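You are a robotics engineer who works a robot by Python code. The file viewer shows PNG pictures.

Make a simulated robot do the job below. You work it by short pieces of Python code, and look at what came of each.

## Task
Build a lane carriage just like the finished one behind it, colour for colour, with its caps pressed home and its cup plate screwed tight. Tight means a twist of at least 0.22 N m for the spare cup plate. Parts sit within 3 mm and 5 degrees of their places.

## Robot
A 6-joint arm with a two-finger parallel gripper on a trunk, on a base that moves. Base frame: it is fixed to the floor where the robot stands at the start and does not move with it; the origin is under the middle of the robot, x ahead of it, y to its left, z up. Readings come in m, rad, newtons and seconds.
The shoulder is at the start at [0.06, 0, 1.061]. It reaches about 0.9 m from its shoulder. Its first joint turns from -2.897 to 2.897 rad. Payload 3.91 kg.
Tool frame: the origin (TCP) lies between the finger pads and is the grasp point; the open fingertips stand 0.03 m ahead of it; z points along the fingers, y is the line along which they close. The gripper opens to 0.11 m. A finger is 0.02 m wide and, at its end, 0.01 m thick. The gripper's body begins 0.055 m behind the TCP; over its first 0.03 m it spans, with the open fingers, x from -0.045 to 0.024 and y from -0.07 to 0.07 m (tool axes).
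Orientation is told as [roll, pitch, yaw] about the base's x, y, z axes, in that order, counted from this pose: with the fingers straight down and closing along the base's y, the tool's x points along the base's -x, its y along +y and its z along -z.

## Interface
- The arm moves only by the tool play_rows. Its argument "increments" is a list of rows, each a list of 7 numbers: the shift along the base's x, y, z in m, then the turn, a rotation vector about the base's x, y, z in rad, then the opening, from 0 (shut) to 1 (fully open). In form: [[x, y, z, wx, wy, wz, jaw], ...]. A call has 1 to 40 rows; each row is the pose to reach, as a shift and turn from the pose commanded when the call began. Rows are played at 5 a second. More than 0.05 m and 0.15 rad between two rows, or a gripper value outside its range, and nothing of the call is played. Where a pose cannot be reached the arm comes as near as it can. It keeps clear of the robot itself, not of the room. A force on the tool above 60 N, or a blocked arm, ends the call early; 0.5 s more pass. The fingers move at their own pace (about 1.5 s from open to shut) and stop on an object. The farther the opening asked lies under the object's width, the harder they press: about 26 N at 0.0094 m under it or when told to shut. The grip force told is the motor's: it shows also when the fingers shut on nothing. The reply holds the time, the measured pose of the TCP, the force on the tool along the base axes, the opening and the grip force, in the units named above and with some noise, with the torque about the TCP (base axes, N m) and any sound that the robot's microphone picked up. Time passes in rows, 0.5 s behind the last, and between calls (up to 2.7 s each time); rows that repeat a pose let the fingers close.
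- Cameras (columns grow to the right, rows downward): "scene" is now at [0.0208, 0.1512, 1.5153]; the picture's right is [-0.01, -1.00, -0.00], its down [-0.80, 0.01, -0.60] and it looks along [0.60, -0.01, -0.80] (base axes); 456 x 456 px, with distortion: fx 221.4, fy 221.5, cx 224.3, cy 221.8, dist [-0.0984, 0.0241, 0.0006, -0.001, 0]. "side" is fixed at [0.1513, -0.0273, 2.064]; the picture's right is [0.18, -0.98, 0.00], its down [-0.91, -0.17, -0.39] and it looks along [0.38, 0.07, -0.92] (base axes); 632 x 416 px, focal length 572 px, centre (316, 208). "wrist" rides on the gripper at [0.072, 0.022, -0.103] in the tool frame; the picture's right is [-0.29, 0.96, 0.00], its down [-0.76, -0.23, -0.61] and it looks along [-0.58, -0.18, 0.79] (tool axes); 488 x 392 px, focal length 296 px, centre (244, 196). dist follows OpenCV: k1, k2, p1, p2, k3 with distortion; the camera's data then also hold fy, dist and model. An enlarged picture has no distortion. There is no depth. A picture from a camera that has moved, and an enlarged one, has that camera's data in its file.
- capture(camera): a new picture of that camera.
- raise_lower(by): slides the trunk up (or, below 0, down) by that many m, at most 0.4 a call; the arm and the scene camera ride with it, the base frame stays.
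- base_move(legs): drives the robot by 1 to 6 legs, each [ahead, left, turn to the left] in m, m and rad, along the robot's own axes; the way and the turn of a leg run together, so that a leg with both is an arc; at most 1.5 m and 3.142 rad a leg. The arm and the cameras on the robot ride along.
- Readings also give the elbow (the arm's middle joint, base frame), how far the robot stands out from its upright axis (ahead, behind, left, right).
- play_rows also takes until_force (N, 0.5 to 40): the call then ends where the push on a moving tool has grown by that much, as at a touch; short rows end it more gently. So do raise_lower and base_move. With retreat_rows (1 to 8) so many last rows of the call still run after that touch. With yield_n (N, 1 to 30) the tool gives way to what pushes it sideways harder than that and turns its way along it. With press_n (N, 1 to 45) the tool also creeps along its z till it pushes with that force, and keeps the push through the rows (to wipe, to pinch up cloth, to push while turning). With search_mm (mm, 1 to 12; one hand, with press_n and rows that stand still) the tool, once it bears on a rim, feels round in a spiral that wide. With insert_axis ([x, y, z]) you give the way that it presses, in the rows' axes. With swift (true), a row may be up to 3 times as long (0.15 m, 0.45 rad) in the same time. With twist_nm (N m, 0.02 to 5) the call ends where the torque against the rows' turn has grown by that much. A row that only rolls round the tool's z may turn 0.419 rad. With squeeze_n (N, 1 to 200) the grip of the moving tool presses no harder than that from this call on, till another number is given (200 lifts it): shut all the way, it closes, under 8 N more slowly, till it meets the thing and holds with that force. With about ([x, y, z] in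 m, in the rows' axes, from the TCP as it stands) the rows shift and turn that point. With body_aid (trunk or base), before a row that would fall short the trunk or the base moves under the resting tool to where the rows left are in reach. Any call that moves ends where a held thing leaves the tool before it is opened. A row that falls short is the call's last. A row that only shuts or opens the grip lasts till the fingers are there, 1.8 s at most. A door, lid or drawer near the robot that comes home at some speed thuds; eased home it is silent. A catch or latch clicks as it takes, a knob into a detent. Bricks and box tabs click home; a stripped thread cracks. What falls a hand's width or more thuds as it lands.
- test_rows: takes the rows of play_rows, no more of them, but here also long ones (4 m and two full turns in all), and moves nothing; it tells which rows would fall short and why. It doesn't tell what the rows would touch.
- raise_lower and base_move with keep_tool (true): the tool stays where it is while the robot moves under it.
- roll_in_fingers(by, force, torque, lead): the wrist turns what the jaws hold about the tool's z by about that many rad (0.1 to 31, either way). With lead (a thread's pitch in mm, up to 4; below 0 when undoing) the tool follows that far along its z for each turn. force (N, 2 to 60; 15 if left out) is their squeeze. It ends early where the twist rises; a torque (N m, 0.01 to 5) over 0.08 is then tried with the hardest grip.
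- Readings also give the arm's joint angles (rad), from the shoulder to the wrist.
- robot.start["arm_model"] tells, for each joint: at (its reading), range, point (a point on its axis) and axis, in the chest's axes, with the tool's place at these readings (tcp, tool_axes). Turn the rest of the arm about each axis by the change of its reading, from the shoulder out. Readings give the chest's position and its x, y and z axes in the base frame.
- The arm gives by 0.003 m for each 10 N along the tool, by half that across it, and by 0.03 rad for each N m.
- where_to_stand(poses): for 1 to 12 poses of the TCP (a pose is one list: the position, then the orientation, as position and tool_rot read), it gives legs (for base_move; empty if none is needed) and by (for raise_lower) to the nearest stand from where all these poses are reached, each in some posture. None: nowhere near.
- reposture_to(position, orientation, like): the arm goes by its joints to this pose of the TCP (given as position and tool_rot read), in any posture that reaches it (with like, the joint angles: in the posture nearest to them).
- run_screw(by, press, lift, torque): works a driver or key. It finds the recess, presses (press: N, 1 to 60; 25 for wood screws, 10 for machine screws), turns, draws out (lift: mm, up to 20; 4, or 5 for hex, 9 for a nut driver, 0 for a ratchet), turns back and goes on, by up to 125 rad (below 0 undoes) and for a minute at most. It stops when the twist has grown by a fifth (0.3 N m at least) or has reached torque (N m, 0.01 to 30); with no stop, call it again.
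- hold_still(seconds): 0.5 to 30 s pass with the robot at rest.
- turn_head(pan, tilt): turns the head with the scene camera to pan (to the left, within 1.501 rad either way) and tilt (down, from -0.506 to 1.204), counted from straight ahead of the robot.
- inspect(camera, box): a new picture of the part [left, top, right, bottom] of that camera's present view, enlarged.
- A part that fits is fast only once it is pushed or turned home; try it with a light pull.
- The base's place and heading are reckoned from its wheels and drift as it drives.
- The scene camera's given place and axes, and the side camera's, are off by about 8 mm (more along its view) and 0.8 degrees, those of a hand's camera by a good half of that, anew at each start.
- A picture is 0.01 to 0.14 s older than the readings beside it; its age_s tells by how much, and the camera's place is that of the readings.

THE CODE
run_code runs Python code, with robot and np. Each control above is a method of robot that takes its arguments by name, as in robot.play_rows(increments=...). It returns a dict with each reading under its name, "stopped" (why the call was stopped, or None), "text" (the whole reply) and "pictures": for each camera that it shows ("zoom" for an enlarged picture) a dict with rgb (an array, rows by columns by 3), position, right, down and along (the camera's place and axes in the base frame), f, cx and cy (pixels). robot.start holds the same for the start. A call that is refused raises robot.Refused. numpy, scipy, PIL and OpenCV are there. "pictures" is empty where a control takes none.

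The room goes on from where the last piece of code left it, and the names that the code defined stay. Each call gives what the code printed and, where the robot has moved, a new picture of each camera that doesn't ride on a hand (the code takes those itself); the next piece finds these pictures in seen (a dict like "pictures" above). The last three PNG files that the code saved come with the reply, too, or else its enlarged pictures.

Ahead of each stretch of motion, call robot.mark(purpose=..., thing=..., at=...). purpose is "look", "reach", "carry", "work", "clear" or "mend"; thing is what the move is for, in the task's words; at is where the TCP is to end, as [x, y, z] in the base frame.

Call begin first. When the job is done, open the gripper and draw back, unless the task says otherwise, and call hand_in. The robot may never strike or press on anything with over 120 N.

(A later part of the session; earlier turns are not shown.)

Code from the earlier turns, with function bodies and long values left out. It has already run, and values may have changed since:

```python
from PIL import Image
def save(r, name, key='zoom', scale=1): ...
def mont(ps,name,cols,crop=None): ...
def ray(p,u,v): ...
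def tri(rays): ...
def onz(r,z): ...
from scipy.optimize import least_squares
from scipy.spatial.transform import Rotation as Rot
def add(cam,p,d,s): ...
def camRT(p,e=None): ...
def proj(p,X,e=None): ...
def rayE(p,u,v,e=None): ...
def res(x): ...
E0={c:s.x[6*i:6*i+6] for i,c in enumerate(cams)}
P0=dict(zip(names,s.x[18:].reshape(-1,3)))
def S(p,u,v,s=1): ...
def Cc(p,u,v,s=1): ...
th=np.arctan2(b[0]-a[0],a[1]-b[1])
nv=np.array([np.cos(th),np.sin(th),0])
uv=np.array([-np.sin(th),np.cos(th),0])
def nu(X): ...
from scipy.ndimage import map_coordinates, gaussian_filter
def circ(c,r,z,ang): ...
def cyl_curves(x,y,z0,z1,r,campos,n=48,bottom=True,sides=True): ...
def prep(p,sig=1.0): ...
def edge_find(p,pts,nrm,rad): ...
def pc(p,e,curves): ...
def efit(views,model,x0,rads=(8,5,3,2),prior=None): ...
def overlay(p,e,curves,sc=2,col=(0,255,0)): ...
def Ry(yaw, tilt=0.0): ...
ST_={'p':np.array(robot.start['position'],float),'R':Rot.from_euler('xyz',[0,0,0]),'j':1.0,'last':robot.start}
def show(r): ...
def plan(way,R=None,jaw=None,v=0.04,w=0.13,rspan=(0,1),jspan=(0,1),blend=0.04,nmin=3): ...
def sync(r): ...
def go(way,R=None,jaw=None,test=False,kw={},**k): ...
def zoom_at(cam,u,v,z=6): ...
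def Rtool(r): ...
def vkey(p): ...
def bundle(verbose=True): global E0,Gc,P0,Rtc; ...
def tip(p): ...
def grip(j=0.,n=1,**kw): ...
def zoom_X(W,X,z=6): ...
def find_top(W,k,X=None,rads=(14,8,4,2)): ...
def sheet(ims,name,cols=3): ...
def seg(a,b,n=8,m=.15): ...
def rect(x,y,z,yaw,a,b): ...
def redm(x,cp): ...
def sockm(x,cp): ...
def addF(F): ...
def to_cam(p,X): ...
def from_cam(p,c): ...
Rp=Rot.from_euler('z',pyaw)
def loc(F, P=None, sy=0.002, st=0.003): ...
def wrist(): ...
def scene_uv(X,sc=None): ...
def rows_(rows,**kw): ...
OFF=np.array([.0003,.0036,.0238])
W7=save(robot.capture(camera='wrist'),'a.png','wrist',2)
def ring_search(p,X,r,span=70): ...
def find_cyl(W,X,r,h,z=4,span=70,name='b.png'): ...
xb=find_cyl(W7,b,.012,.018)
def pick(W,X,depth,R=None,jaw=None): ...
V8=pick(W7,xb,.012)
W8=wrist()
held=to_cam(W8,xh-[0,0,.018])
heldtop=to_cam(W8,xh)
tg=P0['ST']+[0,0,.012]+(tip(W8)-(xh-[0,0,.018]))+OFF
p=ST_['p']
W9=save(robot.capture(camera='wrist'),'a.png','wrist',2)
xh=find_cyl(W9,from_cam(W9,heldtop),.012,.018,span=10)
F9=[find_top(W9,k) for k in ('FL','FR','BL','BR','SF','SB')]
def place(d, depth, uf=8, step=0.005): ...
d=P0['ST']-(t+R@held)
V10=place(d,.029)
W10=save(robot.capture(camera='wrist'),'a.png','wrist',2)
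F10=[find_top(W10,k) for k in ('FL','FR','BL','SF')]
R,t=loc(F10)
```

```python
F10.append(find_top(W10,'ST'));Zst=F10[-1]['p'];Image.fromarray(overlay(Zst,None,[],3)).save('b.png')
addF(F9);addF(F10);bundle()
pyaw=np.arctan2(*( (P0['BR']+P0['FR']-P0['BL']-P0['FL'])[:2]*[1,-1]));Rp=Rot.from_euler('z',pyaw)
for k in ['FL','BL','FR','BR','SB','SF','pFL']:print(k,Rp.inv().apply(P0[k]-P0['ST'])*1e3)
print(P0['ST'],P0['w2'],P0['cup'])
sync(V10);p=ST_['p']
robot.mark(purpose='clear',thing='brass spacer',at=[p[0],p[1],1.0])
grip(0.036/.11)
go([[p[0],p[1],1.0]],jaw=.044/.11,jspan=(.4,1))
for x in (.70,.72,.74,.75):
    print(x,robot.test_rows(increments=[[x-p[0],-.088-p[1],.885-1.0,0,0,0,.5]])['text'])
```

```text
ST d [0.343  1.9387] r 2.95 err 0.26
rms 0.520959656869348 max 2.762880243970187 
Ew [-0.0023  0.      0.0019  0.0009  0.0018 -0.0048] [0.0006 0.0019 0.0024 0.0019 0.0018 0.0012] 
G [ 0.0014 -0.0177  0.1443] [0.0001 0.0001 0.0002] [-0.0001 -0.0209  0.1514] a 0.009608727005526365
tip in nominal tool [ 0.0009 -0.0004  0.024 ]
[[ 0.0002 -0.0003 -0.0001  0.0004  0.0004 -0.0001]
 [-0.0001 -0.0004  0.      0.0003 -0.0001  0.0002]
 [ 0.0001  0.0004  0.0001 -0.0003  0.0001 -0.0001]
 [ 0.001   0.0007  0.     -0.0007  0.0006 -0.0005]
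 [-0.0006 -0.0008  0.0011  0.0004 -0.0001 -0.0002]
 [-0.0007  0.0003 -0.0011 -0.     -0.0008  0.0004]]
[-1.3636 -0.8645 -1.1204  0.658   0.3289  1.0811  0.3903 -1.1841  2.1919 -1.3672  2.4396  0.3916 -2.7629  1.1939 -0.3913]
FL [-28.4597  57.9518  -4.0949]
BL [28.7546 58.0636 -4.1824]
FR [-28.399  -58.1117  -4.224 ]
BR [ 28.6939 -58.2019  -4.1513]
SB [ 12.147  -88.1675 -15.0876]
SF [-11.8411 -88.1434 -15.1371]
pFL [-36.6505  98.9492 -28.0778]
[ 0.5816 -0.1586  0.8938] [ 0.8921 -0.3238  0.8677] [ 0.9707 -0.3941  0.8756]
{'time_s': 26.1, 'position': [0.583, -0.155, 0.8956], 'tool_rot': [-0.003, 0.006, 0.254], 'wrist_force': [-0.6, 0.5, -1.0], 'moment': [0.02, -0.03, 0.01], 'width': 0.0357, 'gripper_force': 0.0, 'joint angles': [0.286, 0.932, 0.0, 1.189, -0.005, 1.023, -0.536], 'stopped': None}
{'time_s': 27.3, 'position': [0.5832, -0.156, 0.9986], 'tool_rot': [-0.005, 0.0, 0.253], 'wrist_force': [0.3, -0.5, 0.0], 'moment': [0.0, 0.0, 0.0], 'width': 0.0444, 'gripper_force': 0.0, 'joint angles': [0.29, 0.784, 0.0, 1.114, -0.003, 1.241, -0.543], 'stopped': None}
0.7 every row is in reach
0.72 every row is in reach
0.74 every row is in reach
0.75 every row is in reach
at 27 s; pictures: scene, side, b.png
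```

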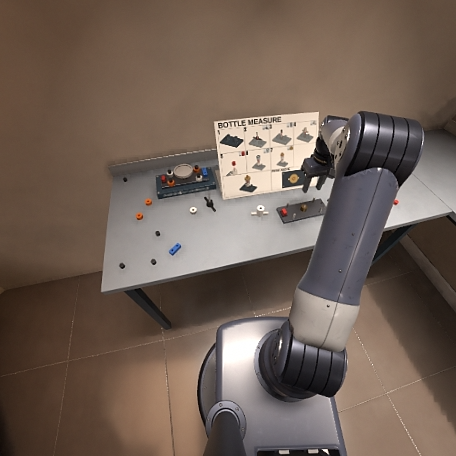

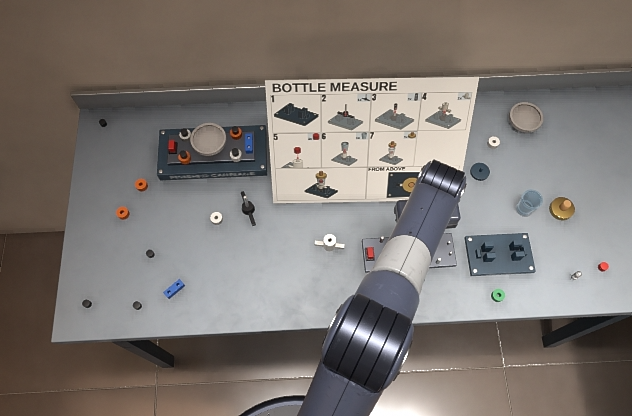

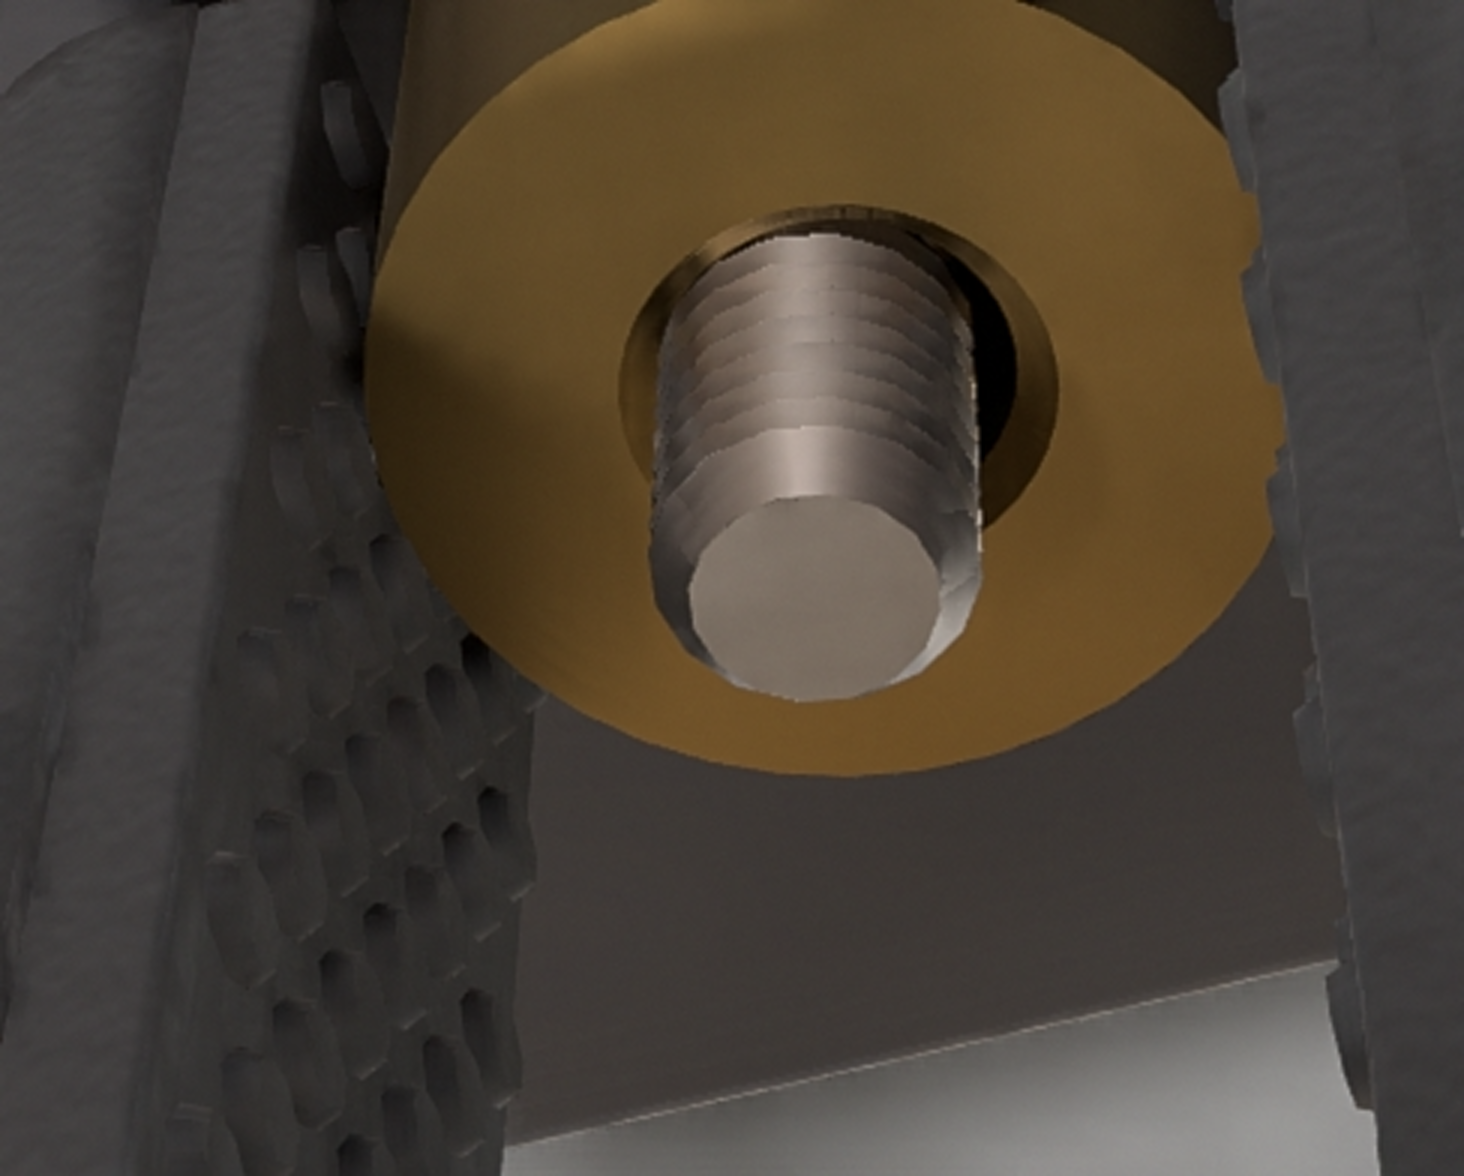

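```python
def leg_to(cur,tgt):
    d=Rot.from_euler('z',-cur[2]).apply([tgt[0]-cur[0],tgt[1]-cur[1],0]);T=tgt[2]-cur[2]
    k=1 if abs(T)<1e-6 else (T/2)/np.sin(T/2)
    a=Rot.from_euler('z',-T/2).apply(d)*k;return [float(a[0]),float(a[1]),float(T)]
B=.145*nv-.51*uv;cur=ST_['last']['robot x, y, heading'];leg=leg_to(cur,[B[0],B[1],th]);print(B,leg)
robot.mark(purpose='reach',thing='white roller',at=(P0['w2']+OFF-[0,0,.01]).tolist())
VB=robot.base_move(legs=[leg]);print(VB['text'])
```

```text
[ 0.2573 -0.4636  0.    ] [0.20308934860269945, -0.4910495517759035, 0.2277835644938048]
time_s: 30.4
position: [0.8748, -0.4848, 0.9993]
tool_rot: [-0.004, -0.001, 0.486]
wrist_force: [0.0, 0.2, 0.7]
moment: [0.0, -0.03, -0.03]
width: 0.0444
gripper_force: 0.0
joint angles: [0.291, 0.785, 0.0, 1.112, -0.002, 1.243, -0.545]
elbow: [0.5694, -0.4671, 1.3406]
trunk travel left (down, up): [-0.501, 0.089]
robot x, y, heading: [0.2732, -0.4659, 0.23]
stands out: [0.631, 0.296, 0.296, 0.296]
chest position: [0.2726, -0.464, 1.0625]
chest axes: [[0.9734, 0.2289, -0.0008], [-0.2289, 0.9734, -0.0004], [0.0007, 0.0005, 1.0]]
head pan, tilt: [-0.014, 0.923]
at 30 s; pictures: scene, side
```

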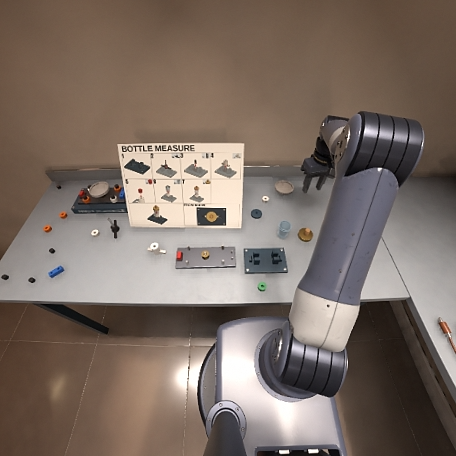

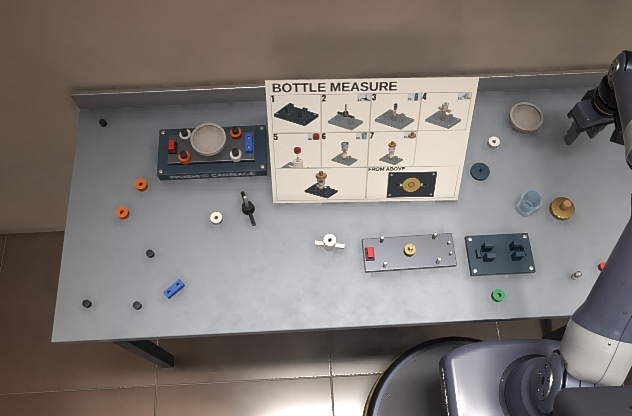

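```python
def ring_search(p,X,r,span=70,e=None):
    e=E0['wrist'] if e is None else e
    g=prep(p,2.0);gy,gx=np.gradient(g,axis=(0,1))
    q,n=pc(p,e,r(X))
    d=np.arange(-span,span+1,2.);DX,DY=np.meshgrid(d,d);xy=q[None,None]+np.stack([DX,DY],-1)[:,:,None,:]-.5
    sc=np.sqrt(sum((map_coordinates(gx[...,c],[xy[...,1],xy[...,0]],order=1)*n[:,0]+map_coordinates(gy[...,c],[xy[...,1],xy[...,0]],order=1)*n[:,1])**2 for c in range(3)))
    sc=np.sqrt(sc).mean(-1);i=np.unravel_index(sc.argmax(),sc.shape)
    return onz(rayE(p,*(proj(p,X,e)+[DX[i],DY[i]]),e),X[2])
def scene_cyl(X,r,h,z=10,span=90):
    e=E0['scene'];p=zoom_at('scene',*scene_uv(X),z);cp=camRT(p,e)[1]
    m=lambda x,cp:cyl_curves(x[0],x[1],X[2]-h,X[2],r,cp)
    X1=ring_search(p,X,lambda X:m(X,cp),span,e)
    x,er=efit([(p,e)],m,X1[:2],rads=(4,3,2))
    return np.r_[x,X[2]],overlay(p,e,m(x,cp),1)
PM={k:v.copy() for k,v in P0.items()}
DIM={'o':(.013,.014),'w':(.013,.014),'g':(.013,.014),'c':(.008,.013)}
def reloc(ks):
    global P0,Rp,pyaw
    A=[];Bq=[];ims=[]
    for k in ks:
        x,im=scene_cyl(P0[k],*((.04,.0105) if k=='cup' else DIM[k[0]]));A.append(PM[k]);Bq.append(x);ims.append(im);print(k,(x-P0[k])*1e3)
    A=np.array(A);Bq=np.array(Bq)
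    s=least_squares(lambda x:(Rot.from_euler('z',x[2]).apply(A)+[x[0],x[1],0]-Bq)[:,:2].ravel(),np.zeros(3));print(s.x,s.fun*1e3)
    sheet(ims,'a.png')
    return {k:Rot.from_euler('z',s.x[2]).apply(v)+[s.x[0],s.x[1],0] for k,v in PM.items()}
Pn=reloc(['w2','g','w1','c2','o2','cup'])
save(robot.inspect(camera='scene',box=[376,260,456,400]),'b.png');
```

```text
w2 [ 7.2427 -8.2952  0.    ]
g [ 7.746  -9.6959  0.    ]
w1 [  6.0282 -10.3059   0.    ]
c2 [  5.9471 -11.4151   0.    ]
o2 [  5.5288 -10.9338   0.    ]
cup [ 8.3649 -7.7725  0.    ]
[ 0.0069 -0.012   0.0034] [ 0.7241 -0.5953  0.3391 -0.4701 -0.1216  0.3451 -0.4379  0.687  -0.347   0.8804 -0.1566 -0.8472]
b.png (456, 456) {'position': array([ 0.2587, -0.3117,  1.5152]), 'right': array([ 0.2146, -0.9767,  0.0004]), 'down': array([-0.7795, -0.1715, -0.6025]), 'along': array([ 0.5885,  0.129 , -0.7981]), 'f': 639.3, 'cx': -302.3, 'cy': -115.7, 'age_s': 0.096}
at 30 s; pictures: a.png, b.png
```

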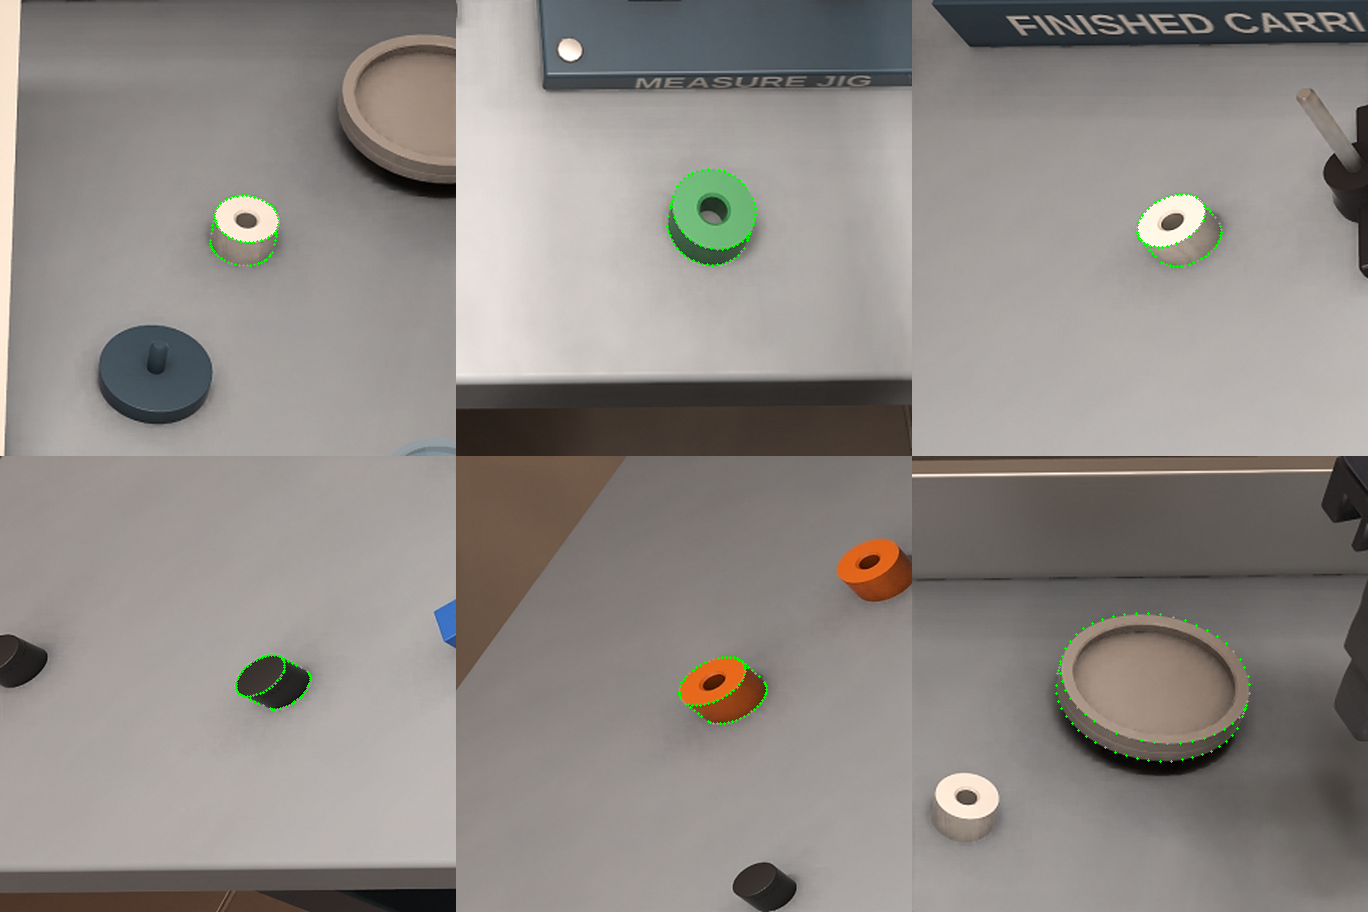

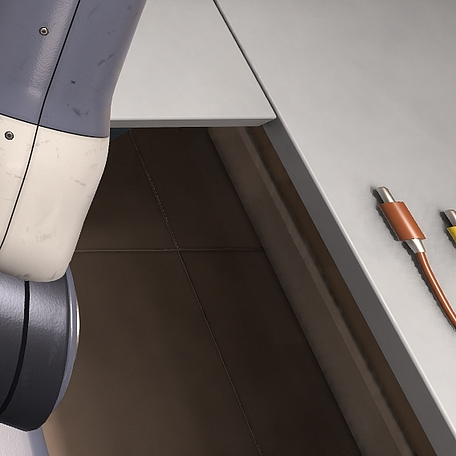

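```python
def setmap(Pn):
    global P0,pyaw,Rp
    P0=Pn;pyaw=np.arctan2(*((P0['BR']+P0['FR']-P0['BL']-P0['FL'])[:2]*[1,-1]));Rp=Rot.from_euler('z',pyaw)
setmap(Pn)
sync(VB);ST_['R']=Ry(VB['tool_rot'][2])
W=wrist();OFF=np.array(VB['position'])-tip(W);print(OFF);OFF[2]=.024
b=P0['w2'];tg=b+OFF+[0,0,.022]
robot.mark(purpose='reach',thing='white roller',at=(b+OFF-[0,0,.010]).tolist())
V=go([[tg[0],tg[1]-.01,0.965],tg],Ry(pyaw),0.042/.11,blend=.05,rspan=(0,.8))
W=save(robot.capture(camera='wrist'),'a.png','wrist',2)
xb=find_cyl(W,b,.013,.014);print(ST_['p'])
```

```text
[-0.0014  0.0016  0.0249]
{'time_s': 32.8, 'position': [0.8991, -0.3277, 0.9143], 'tool_rot': [-0.005, 0.004, 0.262], 'wrist_force': [0.1, 0.2, 0.5], 'moment': [-0.02, -0.01, -0.03], 'width': 0.041, 'gripper_force': 0.0, 'joint angles': [0.019, 0.99, 0.0, 1.009, -0.005, 1.147, -0.047], 'stopped': None}
a.png (976, 784) {'position': array([ 0.8245, -0.3283,  1.0173]), 'right': array([ 0.0342,  0.9994, -0.0047]), 'down': array([ 0.7928, -0.0242,  0.609 ]), 'along': array([ 0.6085, -0.0245, -0.7932]), 'f': 296.3, 'cx': 244.0, 'cy': 196.0, 'age_s': 0.076}
cyl [ 0.8996 -0.3335  0.869 ] d [-0.4207 -0.7491  1.2949] err 0.12 rel tip [  0.3361  -1.2841 -21.488 ]
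[ 0.8986 -0.3311  0.9137]
at 33 s; pictures: scene, side, a.png, b.png
```

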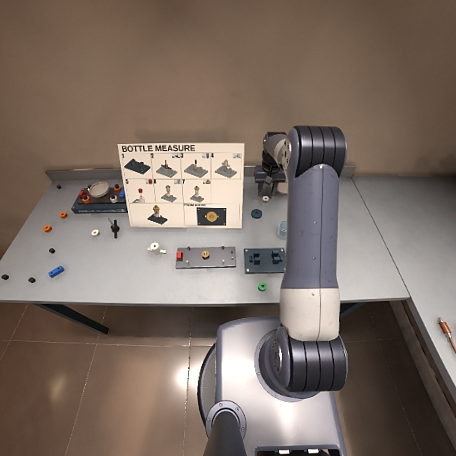

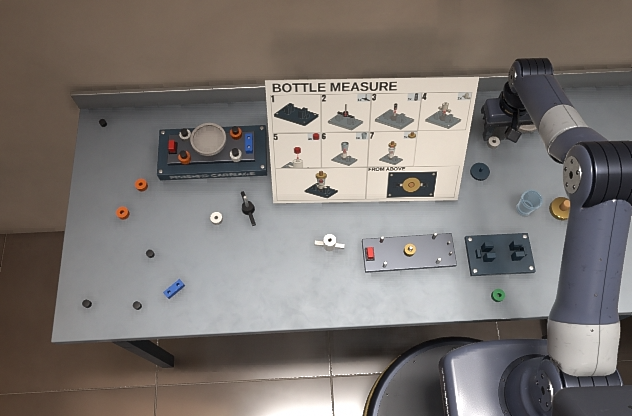

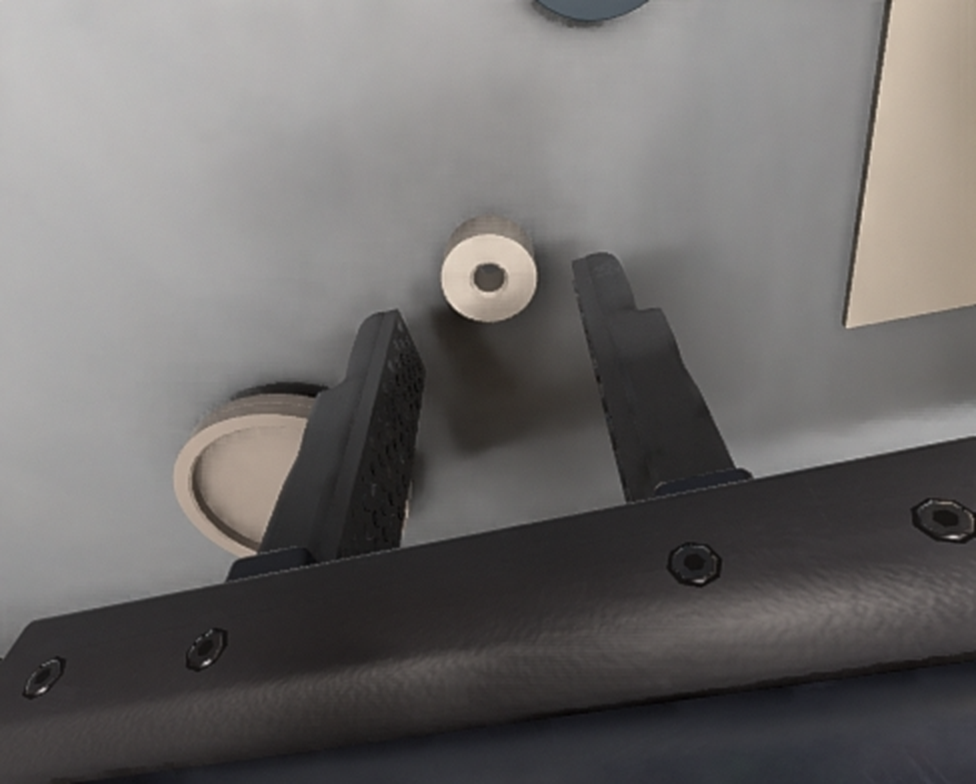

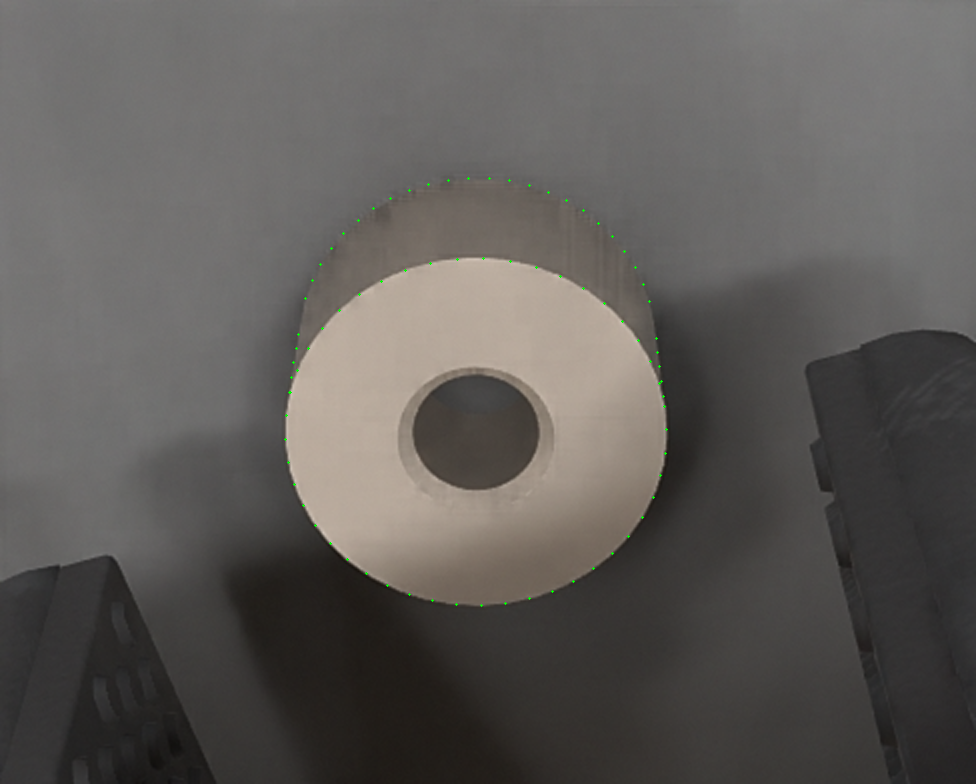

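```python
OFF=np.array([-.0005,.0025,.024])
V=pick(W,xb,.010)
W=wrist();xh=find_cyl(W,tip(W)+[0,0,.010],.013,.014,name='c.png')
assert 0.023<V['width']<0.028
held=to_cam(W,xh-[0,0,.014]);heldtop=to_cam(W,xh)
tg=P0['FR']+[0,0,.010+(tip(W)-xh)[2]+.014]+OFF
robot.mark(purpose='carry',thing='white roller',at=(tg-[0,0,.034]).tolist())
p=ST_['p'];q=p-.17*nv
V=go([[p[0],p[1],0.975],[q[0],q[1],0.975],[tg[0],tg[1],0.965],tg],Ry(pyaw-np.radians(20)),blend=.05,rspan=(.3,.9))
W=save(robot.capture(camera='wrist'),'a.png','wrist',2)
xh=find_cyl(W,from_cam(W,heldtop),.013,.014,span=10);print(ST_['p'])
```

```text
{'time_s': 34.7, 'position': [0.8995, -0.3327, 0.8805], 'tool_rot': [-0.005, -0.004, 0.261], 'wrist_force': [0.1, -0.3, 0.3], 'moment': [-0.02, 0.0, 0.01], 'width': 0.0249, 'gripper_force': 25.8, 'joint angles': [0.023, 1.035, 0.0, 1.031, -0.005, 1.07, -0.049], 'stopped': None}
cyl [ 0.8997 -0.3326  0.8684] d [ 0.4636 -0.1114  1.7765] err 0.23 rel tip [ 0.4636 -0.1114 11.7765]
{'time_s': 38.7, 'position': [0.5776, -0.2276, 0.925], 'tool_rot': [-0.003, 0.001, -0.089], 'wrist_force': [0.0, 0.9, 0.3], 'moment': [0.01, 0.0, 0.01], 'width': 0.0249, 'gripper_force': 26.1, 'joint angles': [-0.506, 0.452, 0.0, 1.962, -0.003, 0.73, 0.827], 'stopped': None}
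a.png (976, 784) {'position': array([ 0.5081, -0.1991,  1.0285]), 'right': array([ 0.3733,  0.9276, -0.005 ]), 'down': array([ 0.738 , -0.2937,  0.6075]), 'along': array([ 0.5621, -0.2305, -0.7943]), 'f': 296.3, 'cx': 244.0, 'cy': 196.0, 'age_s': 0.084}
cyl [ 0.5773 -0.2285  0.9132] d [ 0.0606 -0.0344 -0.1305] err 0.23 rel tip [ 0.5197 -0.2925 11.6439]
[ 0.576  -0.2295  0.9258]
at 39 s; pictures: scene, side, c.png, a.png, b.png
```

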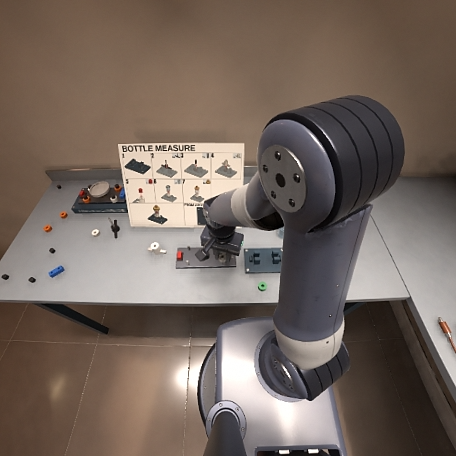

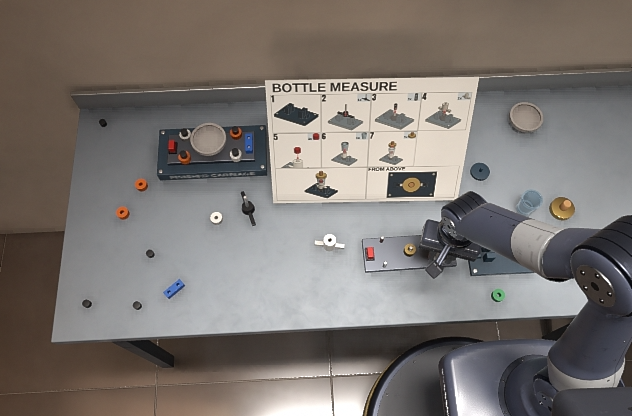

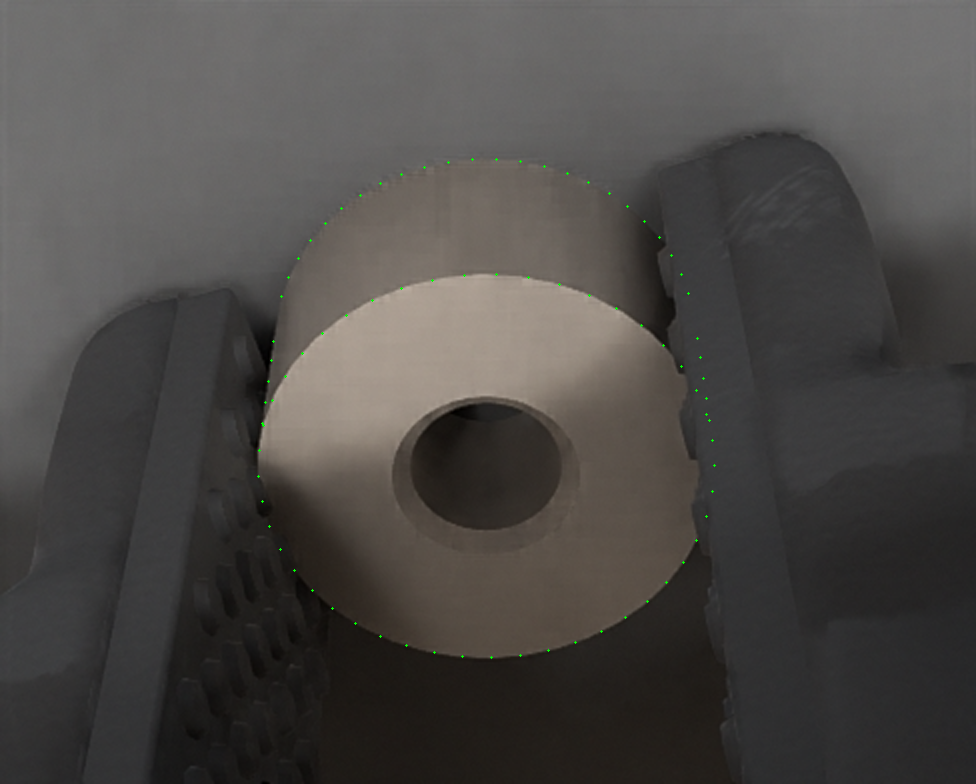

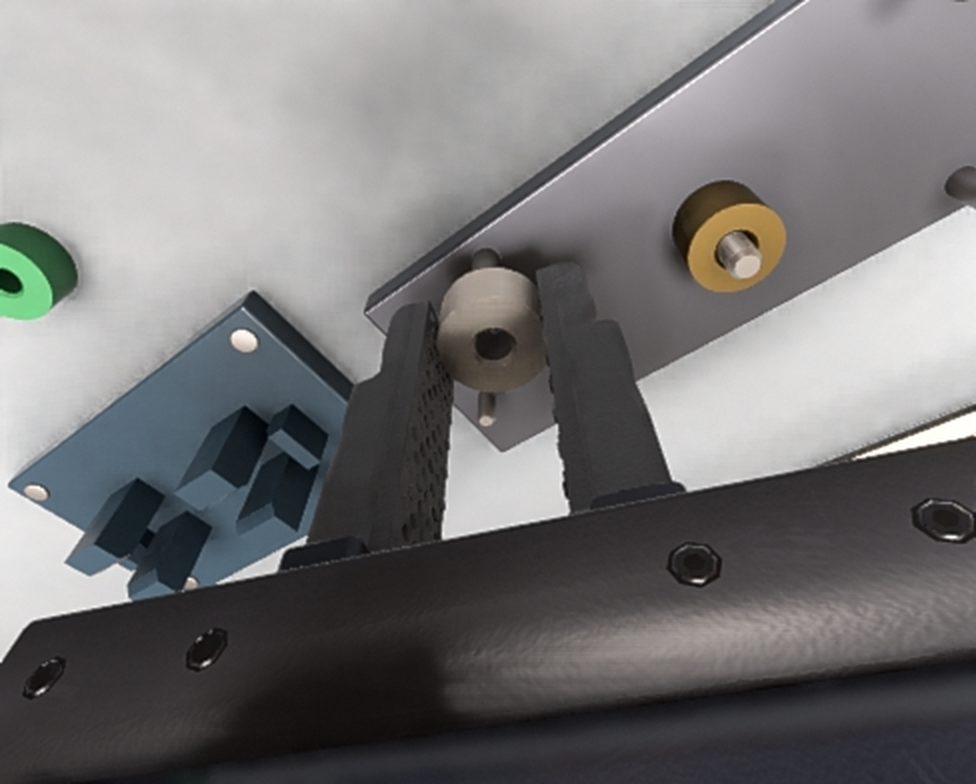

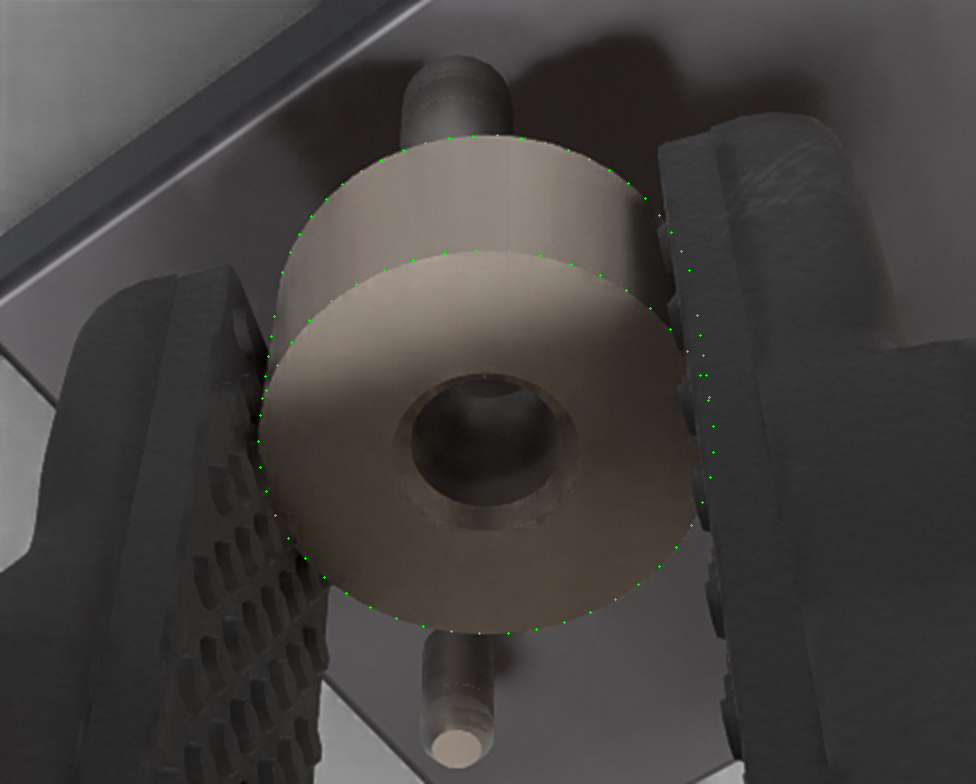

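```python
def eff(p,R,t):
    q=dict(p);q['position']=t;q['right'],q['down'],q['along']=R.T;return q
def pin_foot(W,R,t,k,dz=.024,r=.0038,name='c.png'):
    X=P0[k]-[0,0,dz];p=eff(zoom_X(W,X),R,t)
    def m(x,cp):
        c=cyl_curves(x[0],x[1],X[2],X[2]+.003,x[2],cp,n=40);return c[1:]
    x,er=efit([(p,None)],m,[X[0],X[1],r],rads=(10,5,3,2))
    print('foot d',(x[:2]-X[:2])*1e3,'r',x[2]*1e3,er);Image.fromarray(overlay(p,None,m(x,t),2)).save(name);return x
F=[find_top(W,k) for k in ('ST','SB','jFL')]
sheet([f['im'] for f in F],'a.png')
R,t=loc(F);print(Rp.inv().apply(P0['FR']-(t+R@held))*1e3)
pin_foot(W,R,t,'FR');
```

```text
ST d [0.8463 1.3241] r 3.0 err 0.21
SB d [0.8552 1.2905] r 2.04 err 0.05
jFL d [0.9004 1.3093] r 3.98 err 0.53
loc [-0.8402 -1.2884 -0.0081 -0.0285  0.0613 -0.2443] res [-0.1  0.1  0.2  0.  -0.1 -0.1]
[-0.4198 -2.125  -9.7035]
foot d [-0.0343 -0.0537] r 4.037819347751031 0.17622858095656782
at 39 s; pictures: a.png, c.png
```

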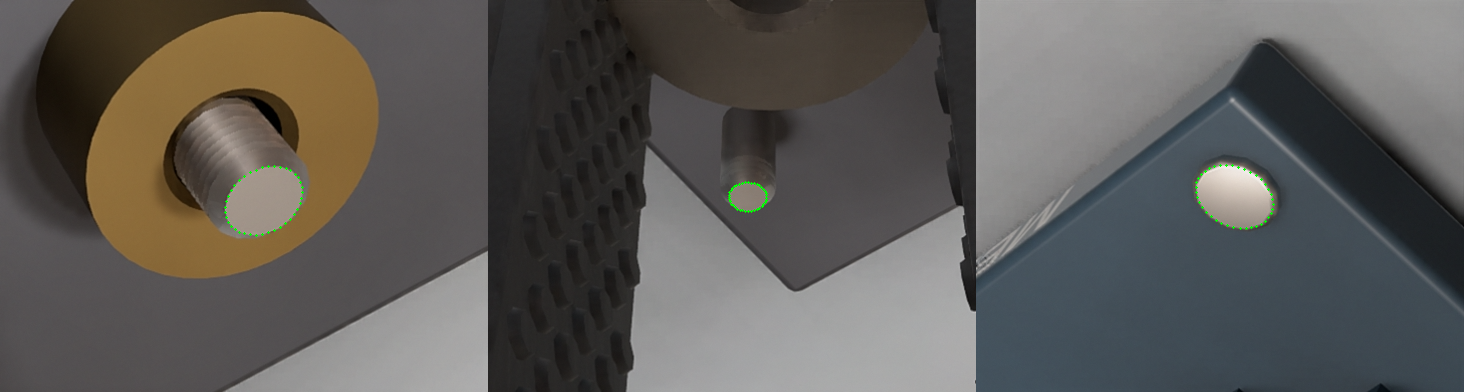

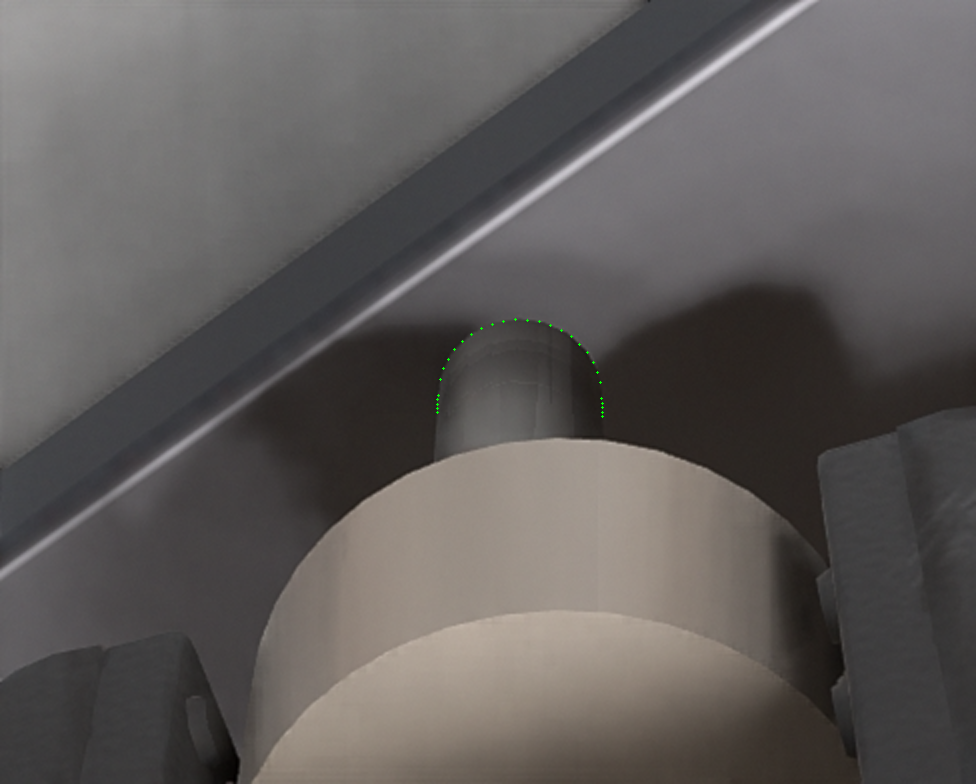

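```python
d=P0['FR']-(t+R@held)
V=place(d,.0245)
W=save(robot.capture(camera='wrist'),'a.png','wrist',2)
F=[find_top(W,k) for k in ('ST','FR','jFL')]
R,t=loc(F);print(Rp.inv().apply(P0['FR']-(t+R@held))*1e3,ST_['p'])
```

```text
{'time_s': 41.1, 'position': [0.576, -0.2303, 0.8921], 'tool_rot': [-0.003, 0.001, -0.089], 'wrist_force': [-1.3, 1.1, 2.2], 'moment': [-0.02, 0.04, 0.0], 'width': 0.0249, 'gripper_force': 25.7, 'joint angles': [-0.499, 0.538, 0.0, 1.986, -0.002, 0.62, 0.82], 'stopped': "stopped in row 8: the force on the tool changed by as much as was asked; the commanded pose now lies on the row's line, as far along as the tool got"}
['head pan, tilt: [-0.014, 0.923]', "stopped in row 8: the force on the tool changed by as much as was asked; the commanded pose now lies on the row's line, as far along as the tool got"]
a.png (976, 784) {'position': array([ 0.508 , -0.2019,  0.9941]), 'right': array([ 0.3756,  0.9268, -0.0043]), 'down': array([ 0.7363, -0.2955,  0.6086]), 'along': array([ 0.5628, -0.2317, -0.7935]), 'f': 296.3, 'cx': 244.0, 'cy': 196.0, 'age_s': 0.074}
ST d [0.1316 0.4208] r 2.97 err 0.24
FR d [0.1863 1.0863] r 2.78 err 0.18
jFL d [0.2139 1.8429] r 3.95 err 0.61
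loc [-0.9401 -0.8104  1.0577 -0.661  -0.081   0.903 ] res [-0.  -0.2  0.1  0.  -0.1  0.3]
[ 0.232   0.2582 23.4998] [ 0.576  -0.2303  0.8921]
at 41 s; pictures: scene, side, a.png
```

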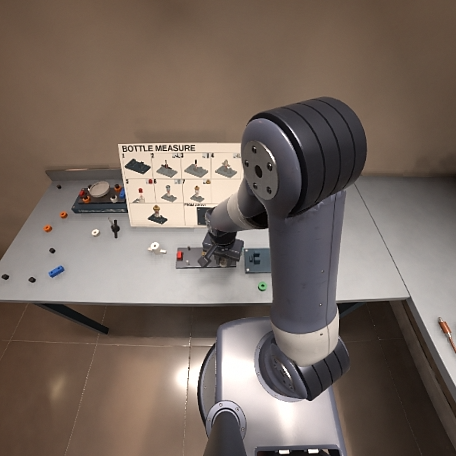

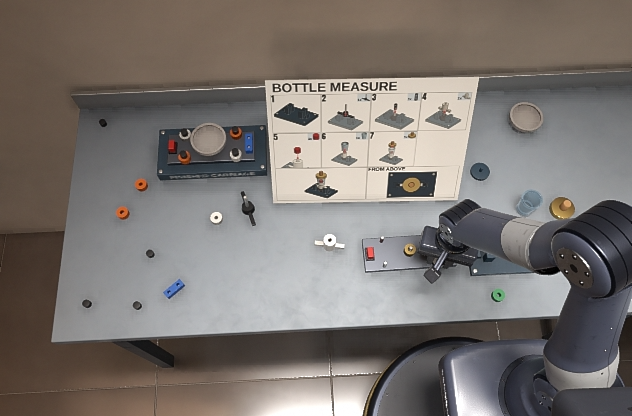

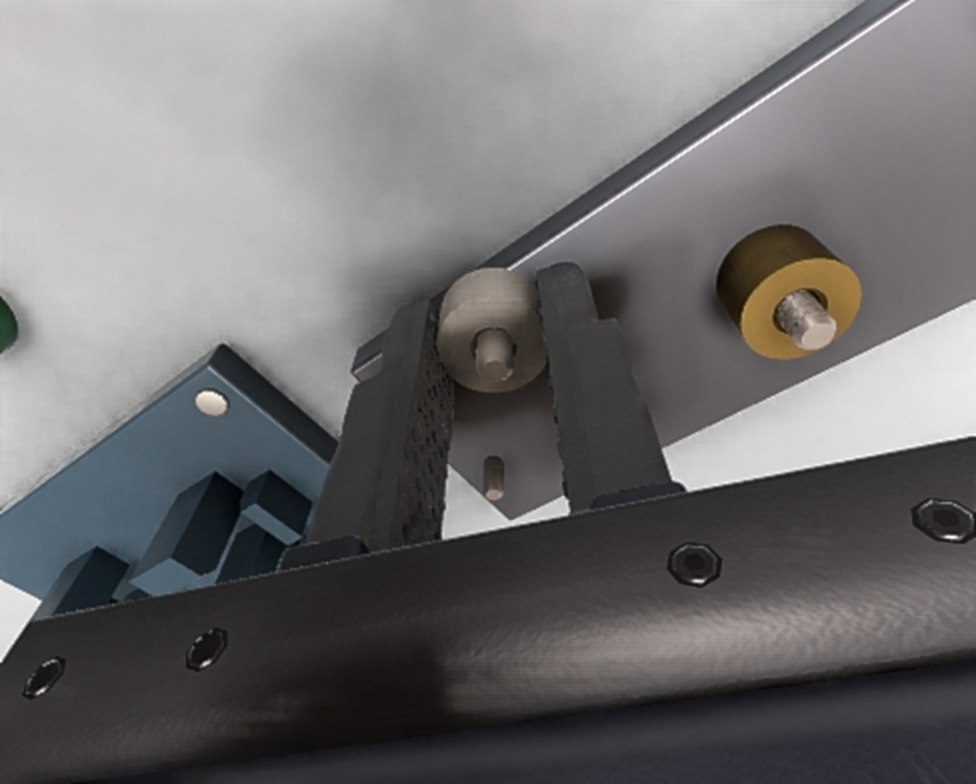

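```python
p=ST_['p']
robot.mark(purpose='clear',thing='white roller',at=[p[0],p[1],.96])
grip(0.036/.11)
b=P0['cup']+[0,0,.001];tg=b+OFF+[0,0,.020]
robot.mark(purpose='reach',thing='cup plate',at=(b+OFF-[0,0,.012]).tolist())
q=P0['w2']-.19*nv-.03*uv
V=go([[p[0],p[1],0.975],[q[0],q[1],0.98],[tg[0],tg[1],0.975],tg],Ry(np.radians(70)),0.098/.11,blend=.05,rspan=(.15,.9),jspan=(.15,.7))
W=save(robot.capture(camera='wrist'),'a.png','wrist',2)
p=zoom_X(W,b,2.2);e=E0['wrist'];cp=camRT(p,e)[1]
m=lambda x,cp:cyl_curves(x[0],x[1],b[2]-x[3],b[2],x[2],cp,n=72)+[circ(x[:2],x[4],b[2],np.linspace(0,2*np.pi,72))]
x,er=efit([(p,e)],m,[b[0],b[1],.039,.0105,.034],rads=(10,6,3,2));print(x,er,b,tip(W))
Image.fromarray(overlay(p,e,m(x,cp),2)).save('b.png')
```

```text
{'time_s': 41.7, 'position': [0.5765, -0.2308, 0.8919], 'tool_rot': [-0.005, 0.003, -0.089], 'wrist_force': [1.4, -1.2, -0.1], 'moment': [0.01, -0.02, 0.01], 'width': 0.0357, 'gripper_force': 0.1, 'joint angles': [-0.497, 0.539, 0.0, 1.984, -0.003, 0.621, 0.82], 'stopped': None}
{'time_s': 46.1, 'position': [0.9789, -0.4021, 0.9192], 'tool_rot': [-0.004, 0.001, 1.22], 'wrist_force': [-0.8, 0.3, -1.1], 'moment': [0.04, -0.02, 0.02], 'width': 0.0972, 'gripper_force': 0.1, 'joint angles': [0.155, 1.19, 0.0, 0.585, 0.0, 1.361, -1.145], 'stopped': None}
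a.png (976, 784) {'position': array([ 0.935 , -0.4632,  1.0229]), 'right': array([-0.799 ,  0.6013, -0.0032]), 'down': array([0.4753, 0.6347, 0.6092]), 'along': array([ 0.3683,  0.4853, -0.793 ]), 'f': 296.3, 'cx': 244.0, 'cy': 196.0, 'age_s': 0.094}
[ 0.9775 -0.4019  0.0396 -0.0002  0.0336] 0.21098733003466827 [ 0.9789 -0.4028  0.8766] [ 0.981  -0.404   0.8961]
at 46 s; pictures: scene, side, a.png, b.png
```

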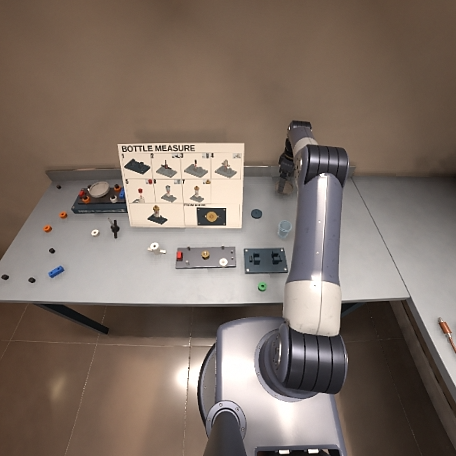

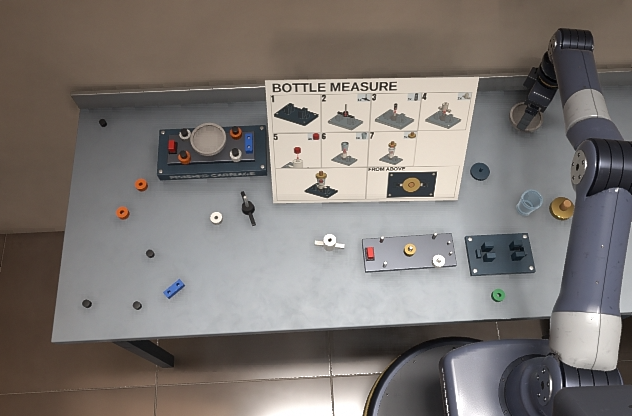

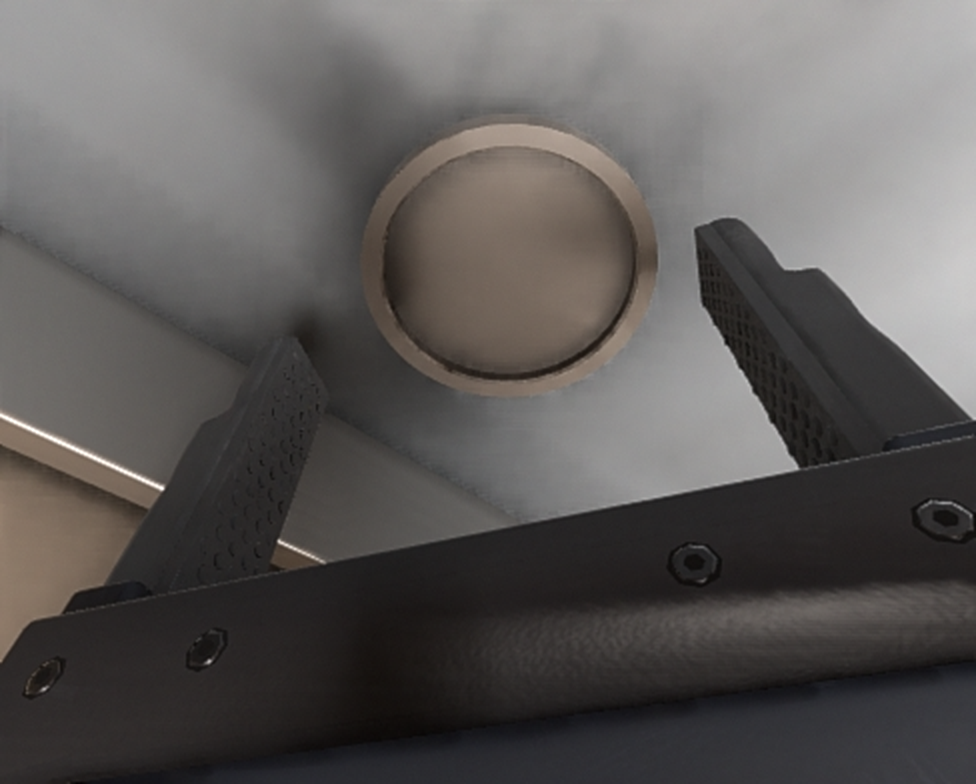

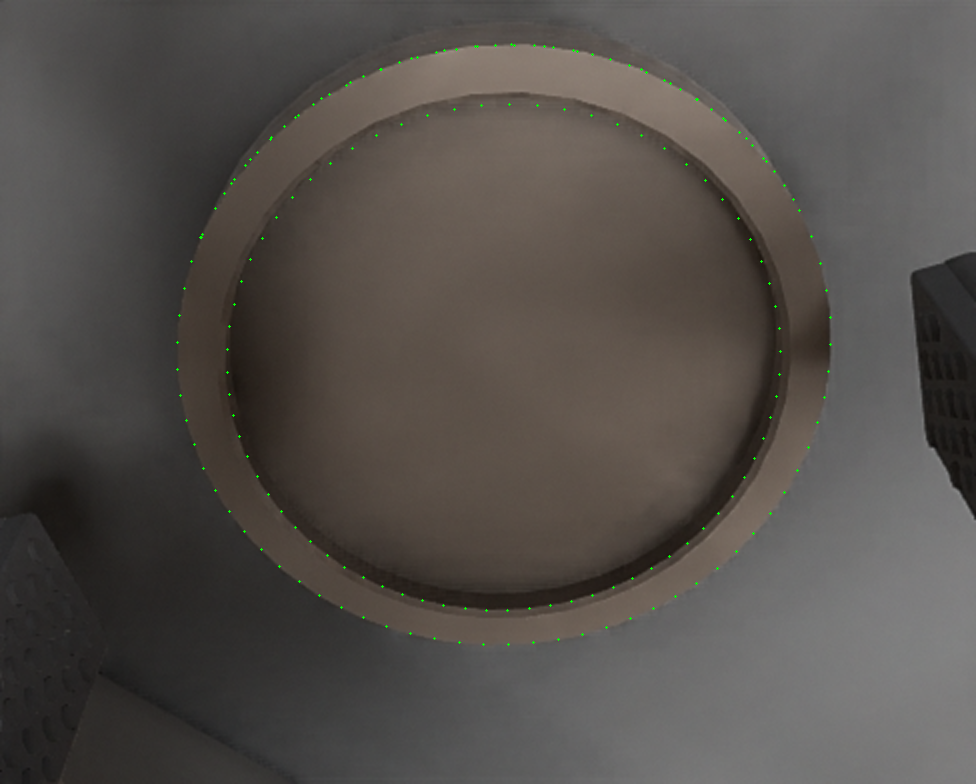

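```python
RCUP=.0399
def find_cup(W,X,name='b.png',rads=(10,6,3,2),R=None,t=None):
    p=zoom_X(W,X,2.0);e=E0['wrist']
    if R is not None: p=eff(p,R,t);e=None
    m=lambda x,cp:[circ(x[:2],RCUP,x[2],np.linspace(0,2*np.pi,90)),circ(x[:2],RCUP-.0052,x[2],np.linspace(0,2*np.pi,20))]
    x,er=efit([(p,e)],m,X,rads=rads)
    Rr,tt=camRT(p,e);c=(x-tt)@Rr
    print('cup',x,'err',round(er,2),'in tool',Rtc.T@(c-Gc)*1e3)
    Image.fromarray(overlay(p,e,m(x,0),2)).save(name);return x
xc=find_cup(W,np.array([.9775,-.4019,.8766]),rads=(4,3,2))
d=xc-[0,0,.0115]-tip(W);tg=ST_['p']+d
V=go([ST_['p']+d*[1,1,.45],tg],jaw=.093/.11,v=.012,blend=.008)
W=wrist();xc=find_cup(W,xc)
```

```text
cup [ 0.9778 -0.4014  0.8754] err 0.2 in tool [-1.4155  3.9349 20.6839]
{'time_s': 47.5, 'position': [0.9766, -0.3977, 0.8891], 'tool_rot': [-0.004, 0.001, 1.22], 'wrist_force': [0.1, 0.0, 0.0], 'moment': [-0.02, -0.02, -0.01], 'width': 0.0943, 'gripper_force': 0.1, 'joint angles': [0.15, 1.216, 0.0, 0.632, 0.0, 1.288, -1.14], 'stopped': None}
cup [ 0.9779 -0.4031  0.8754] err 0.19 in tool [  0.5645  -1.3541 -10.731 ]
at 48 s; pictures: scene, side, b.png
```

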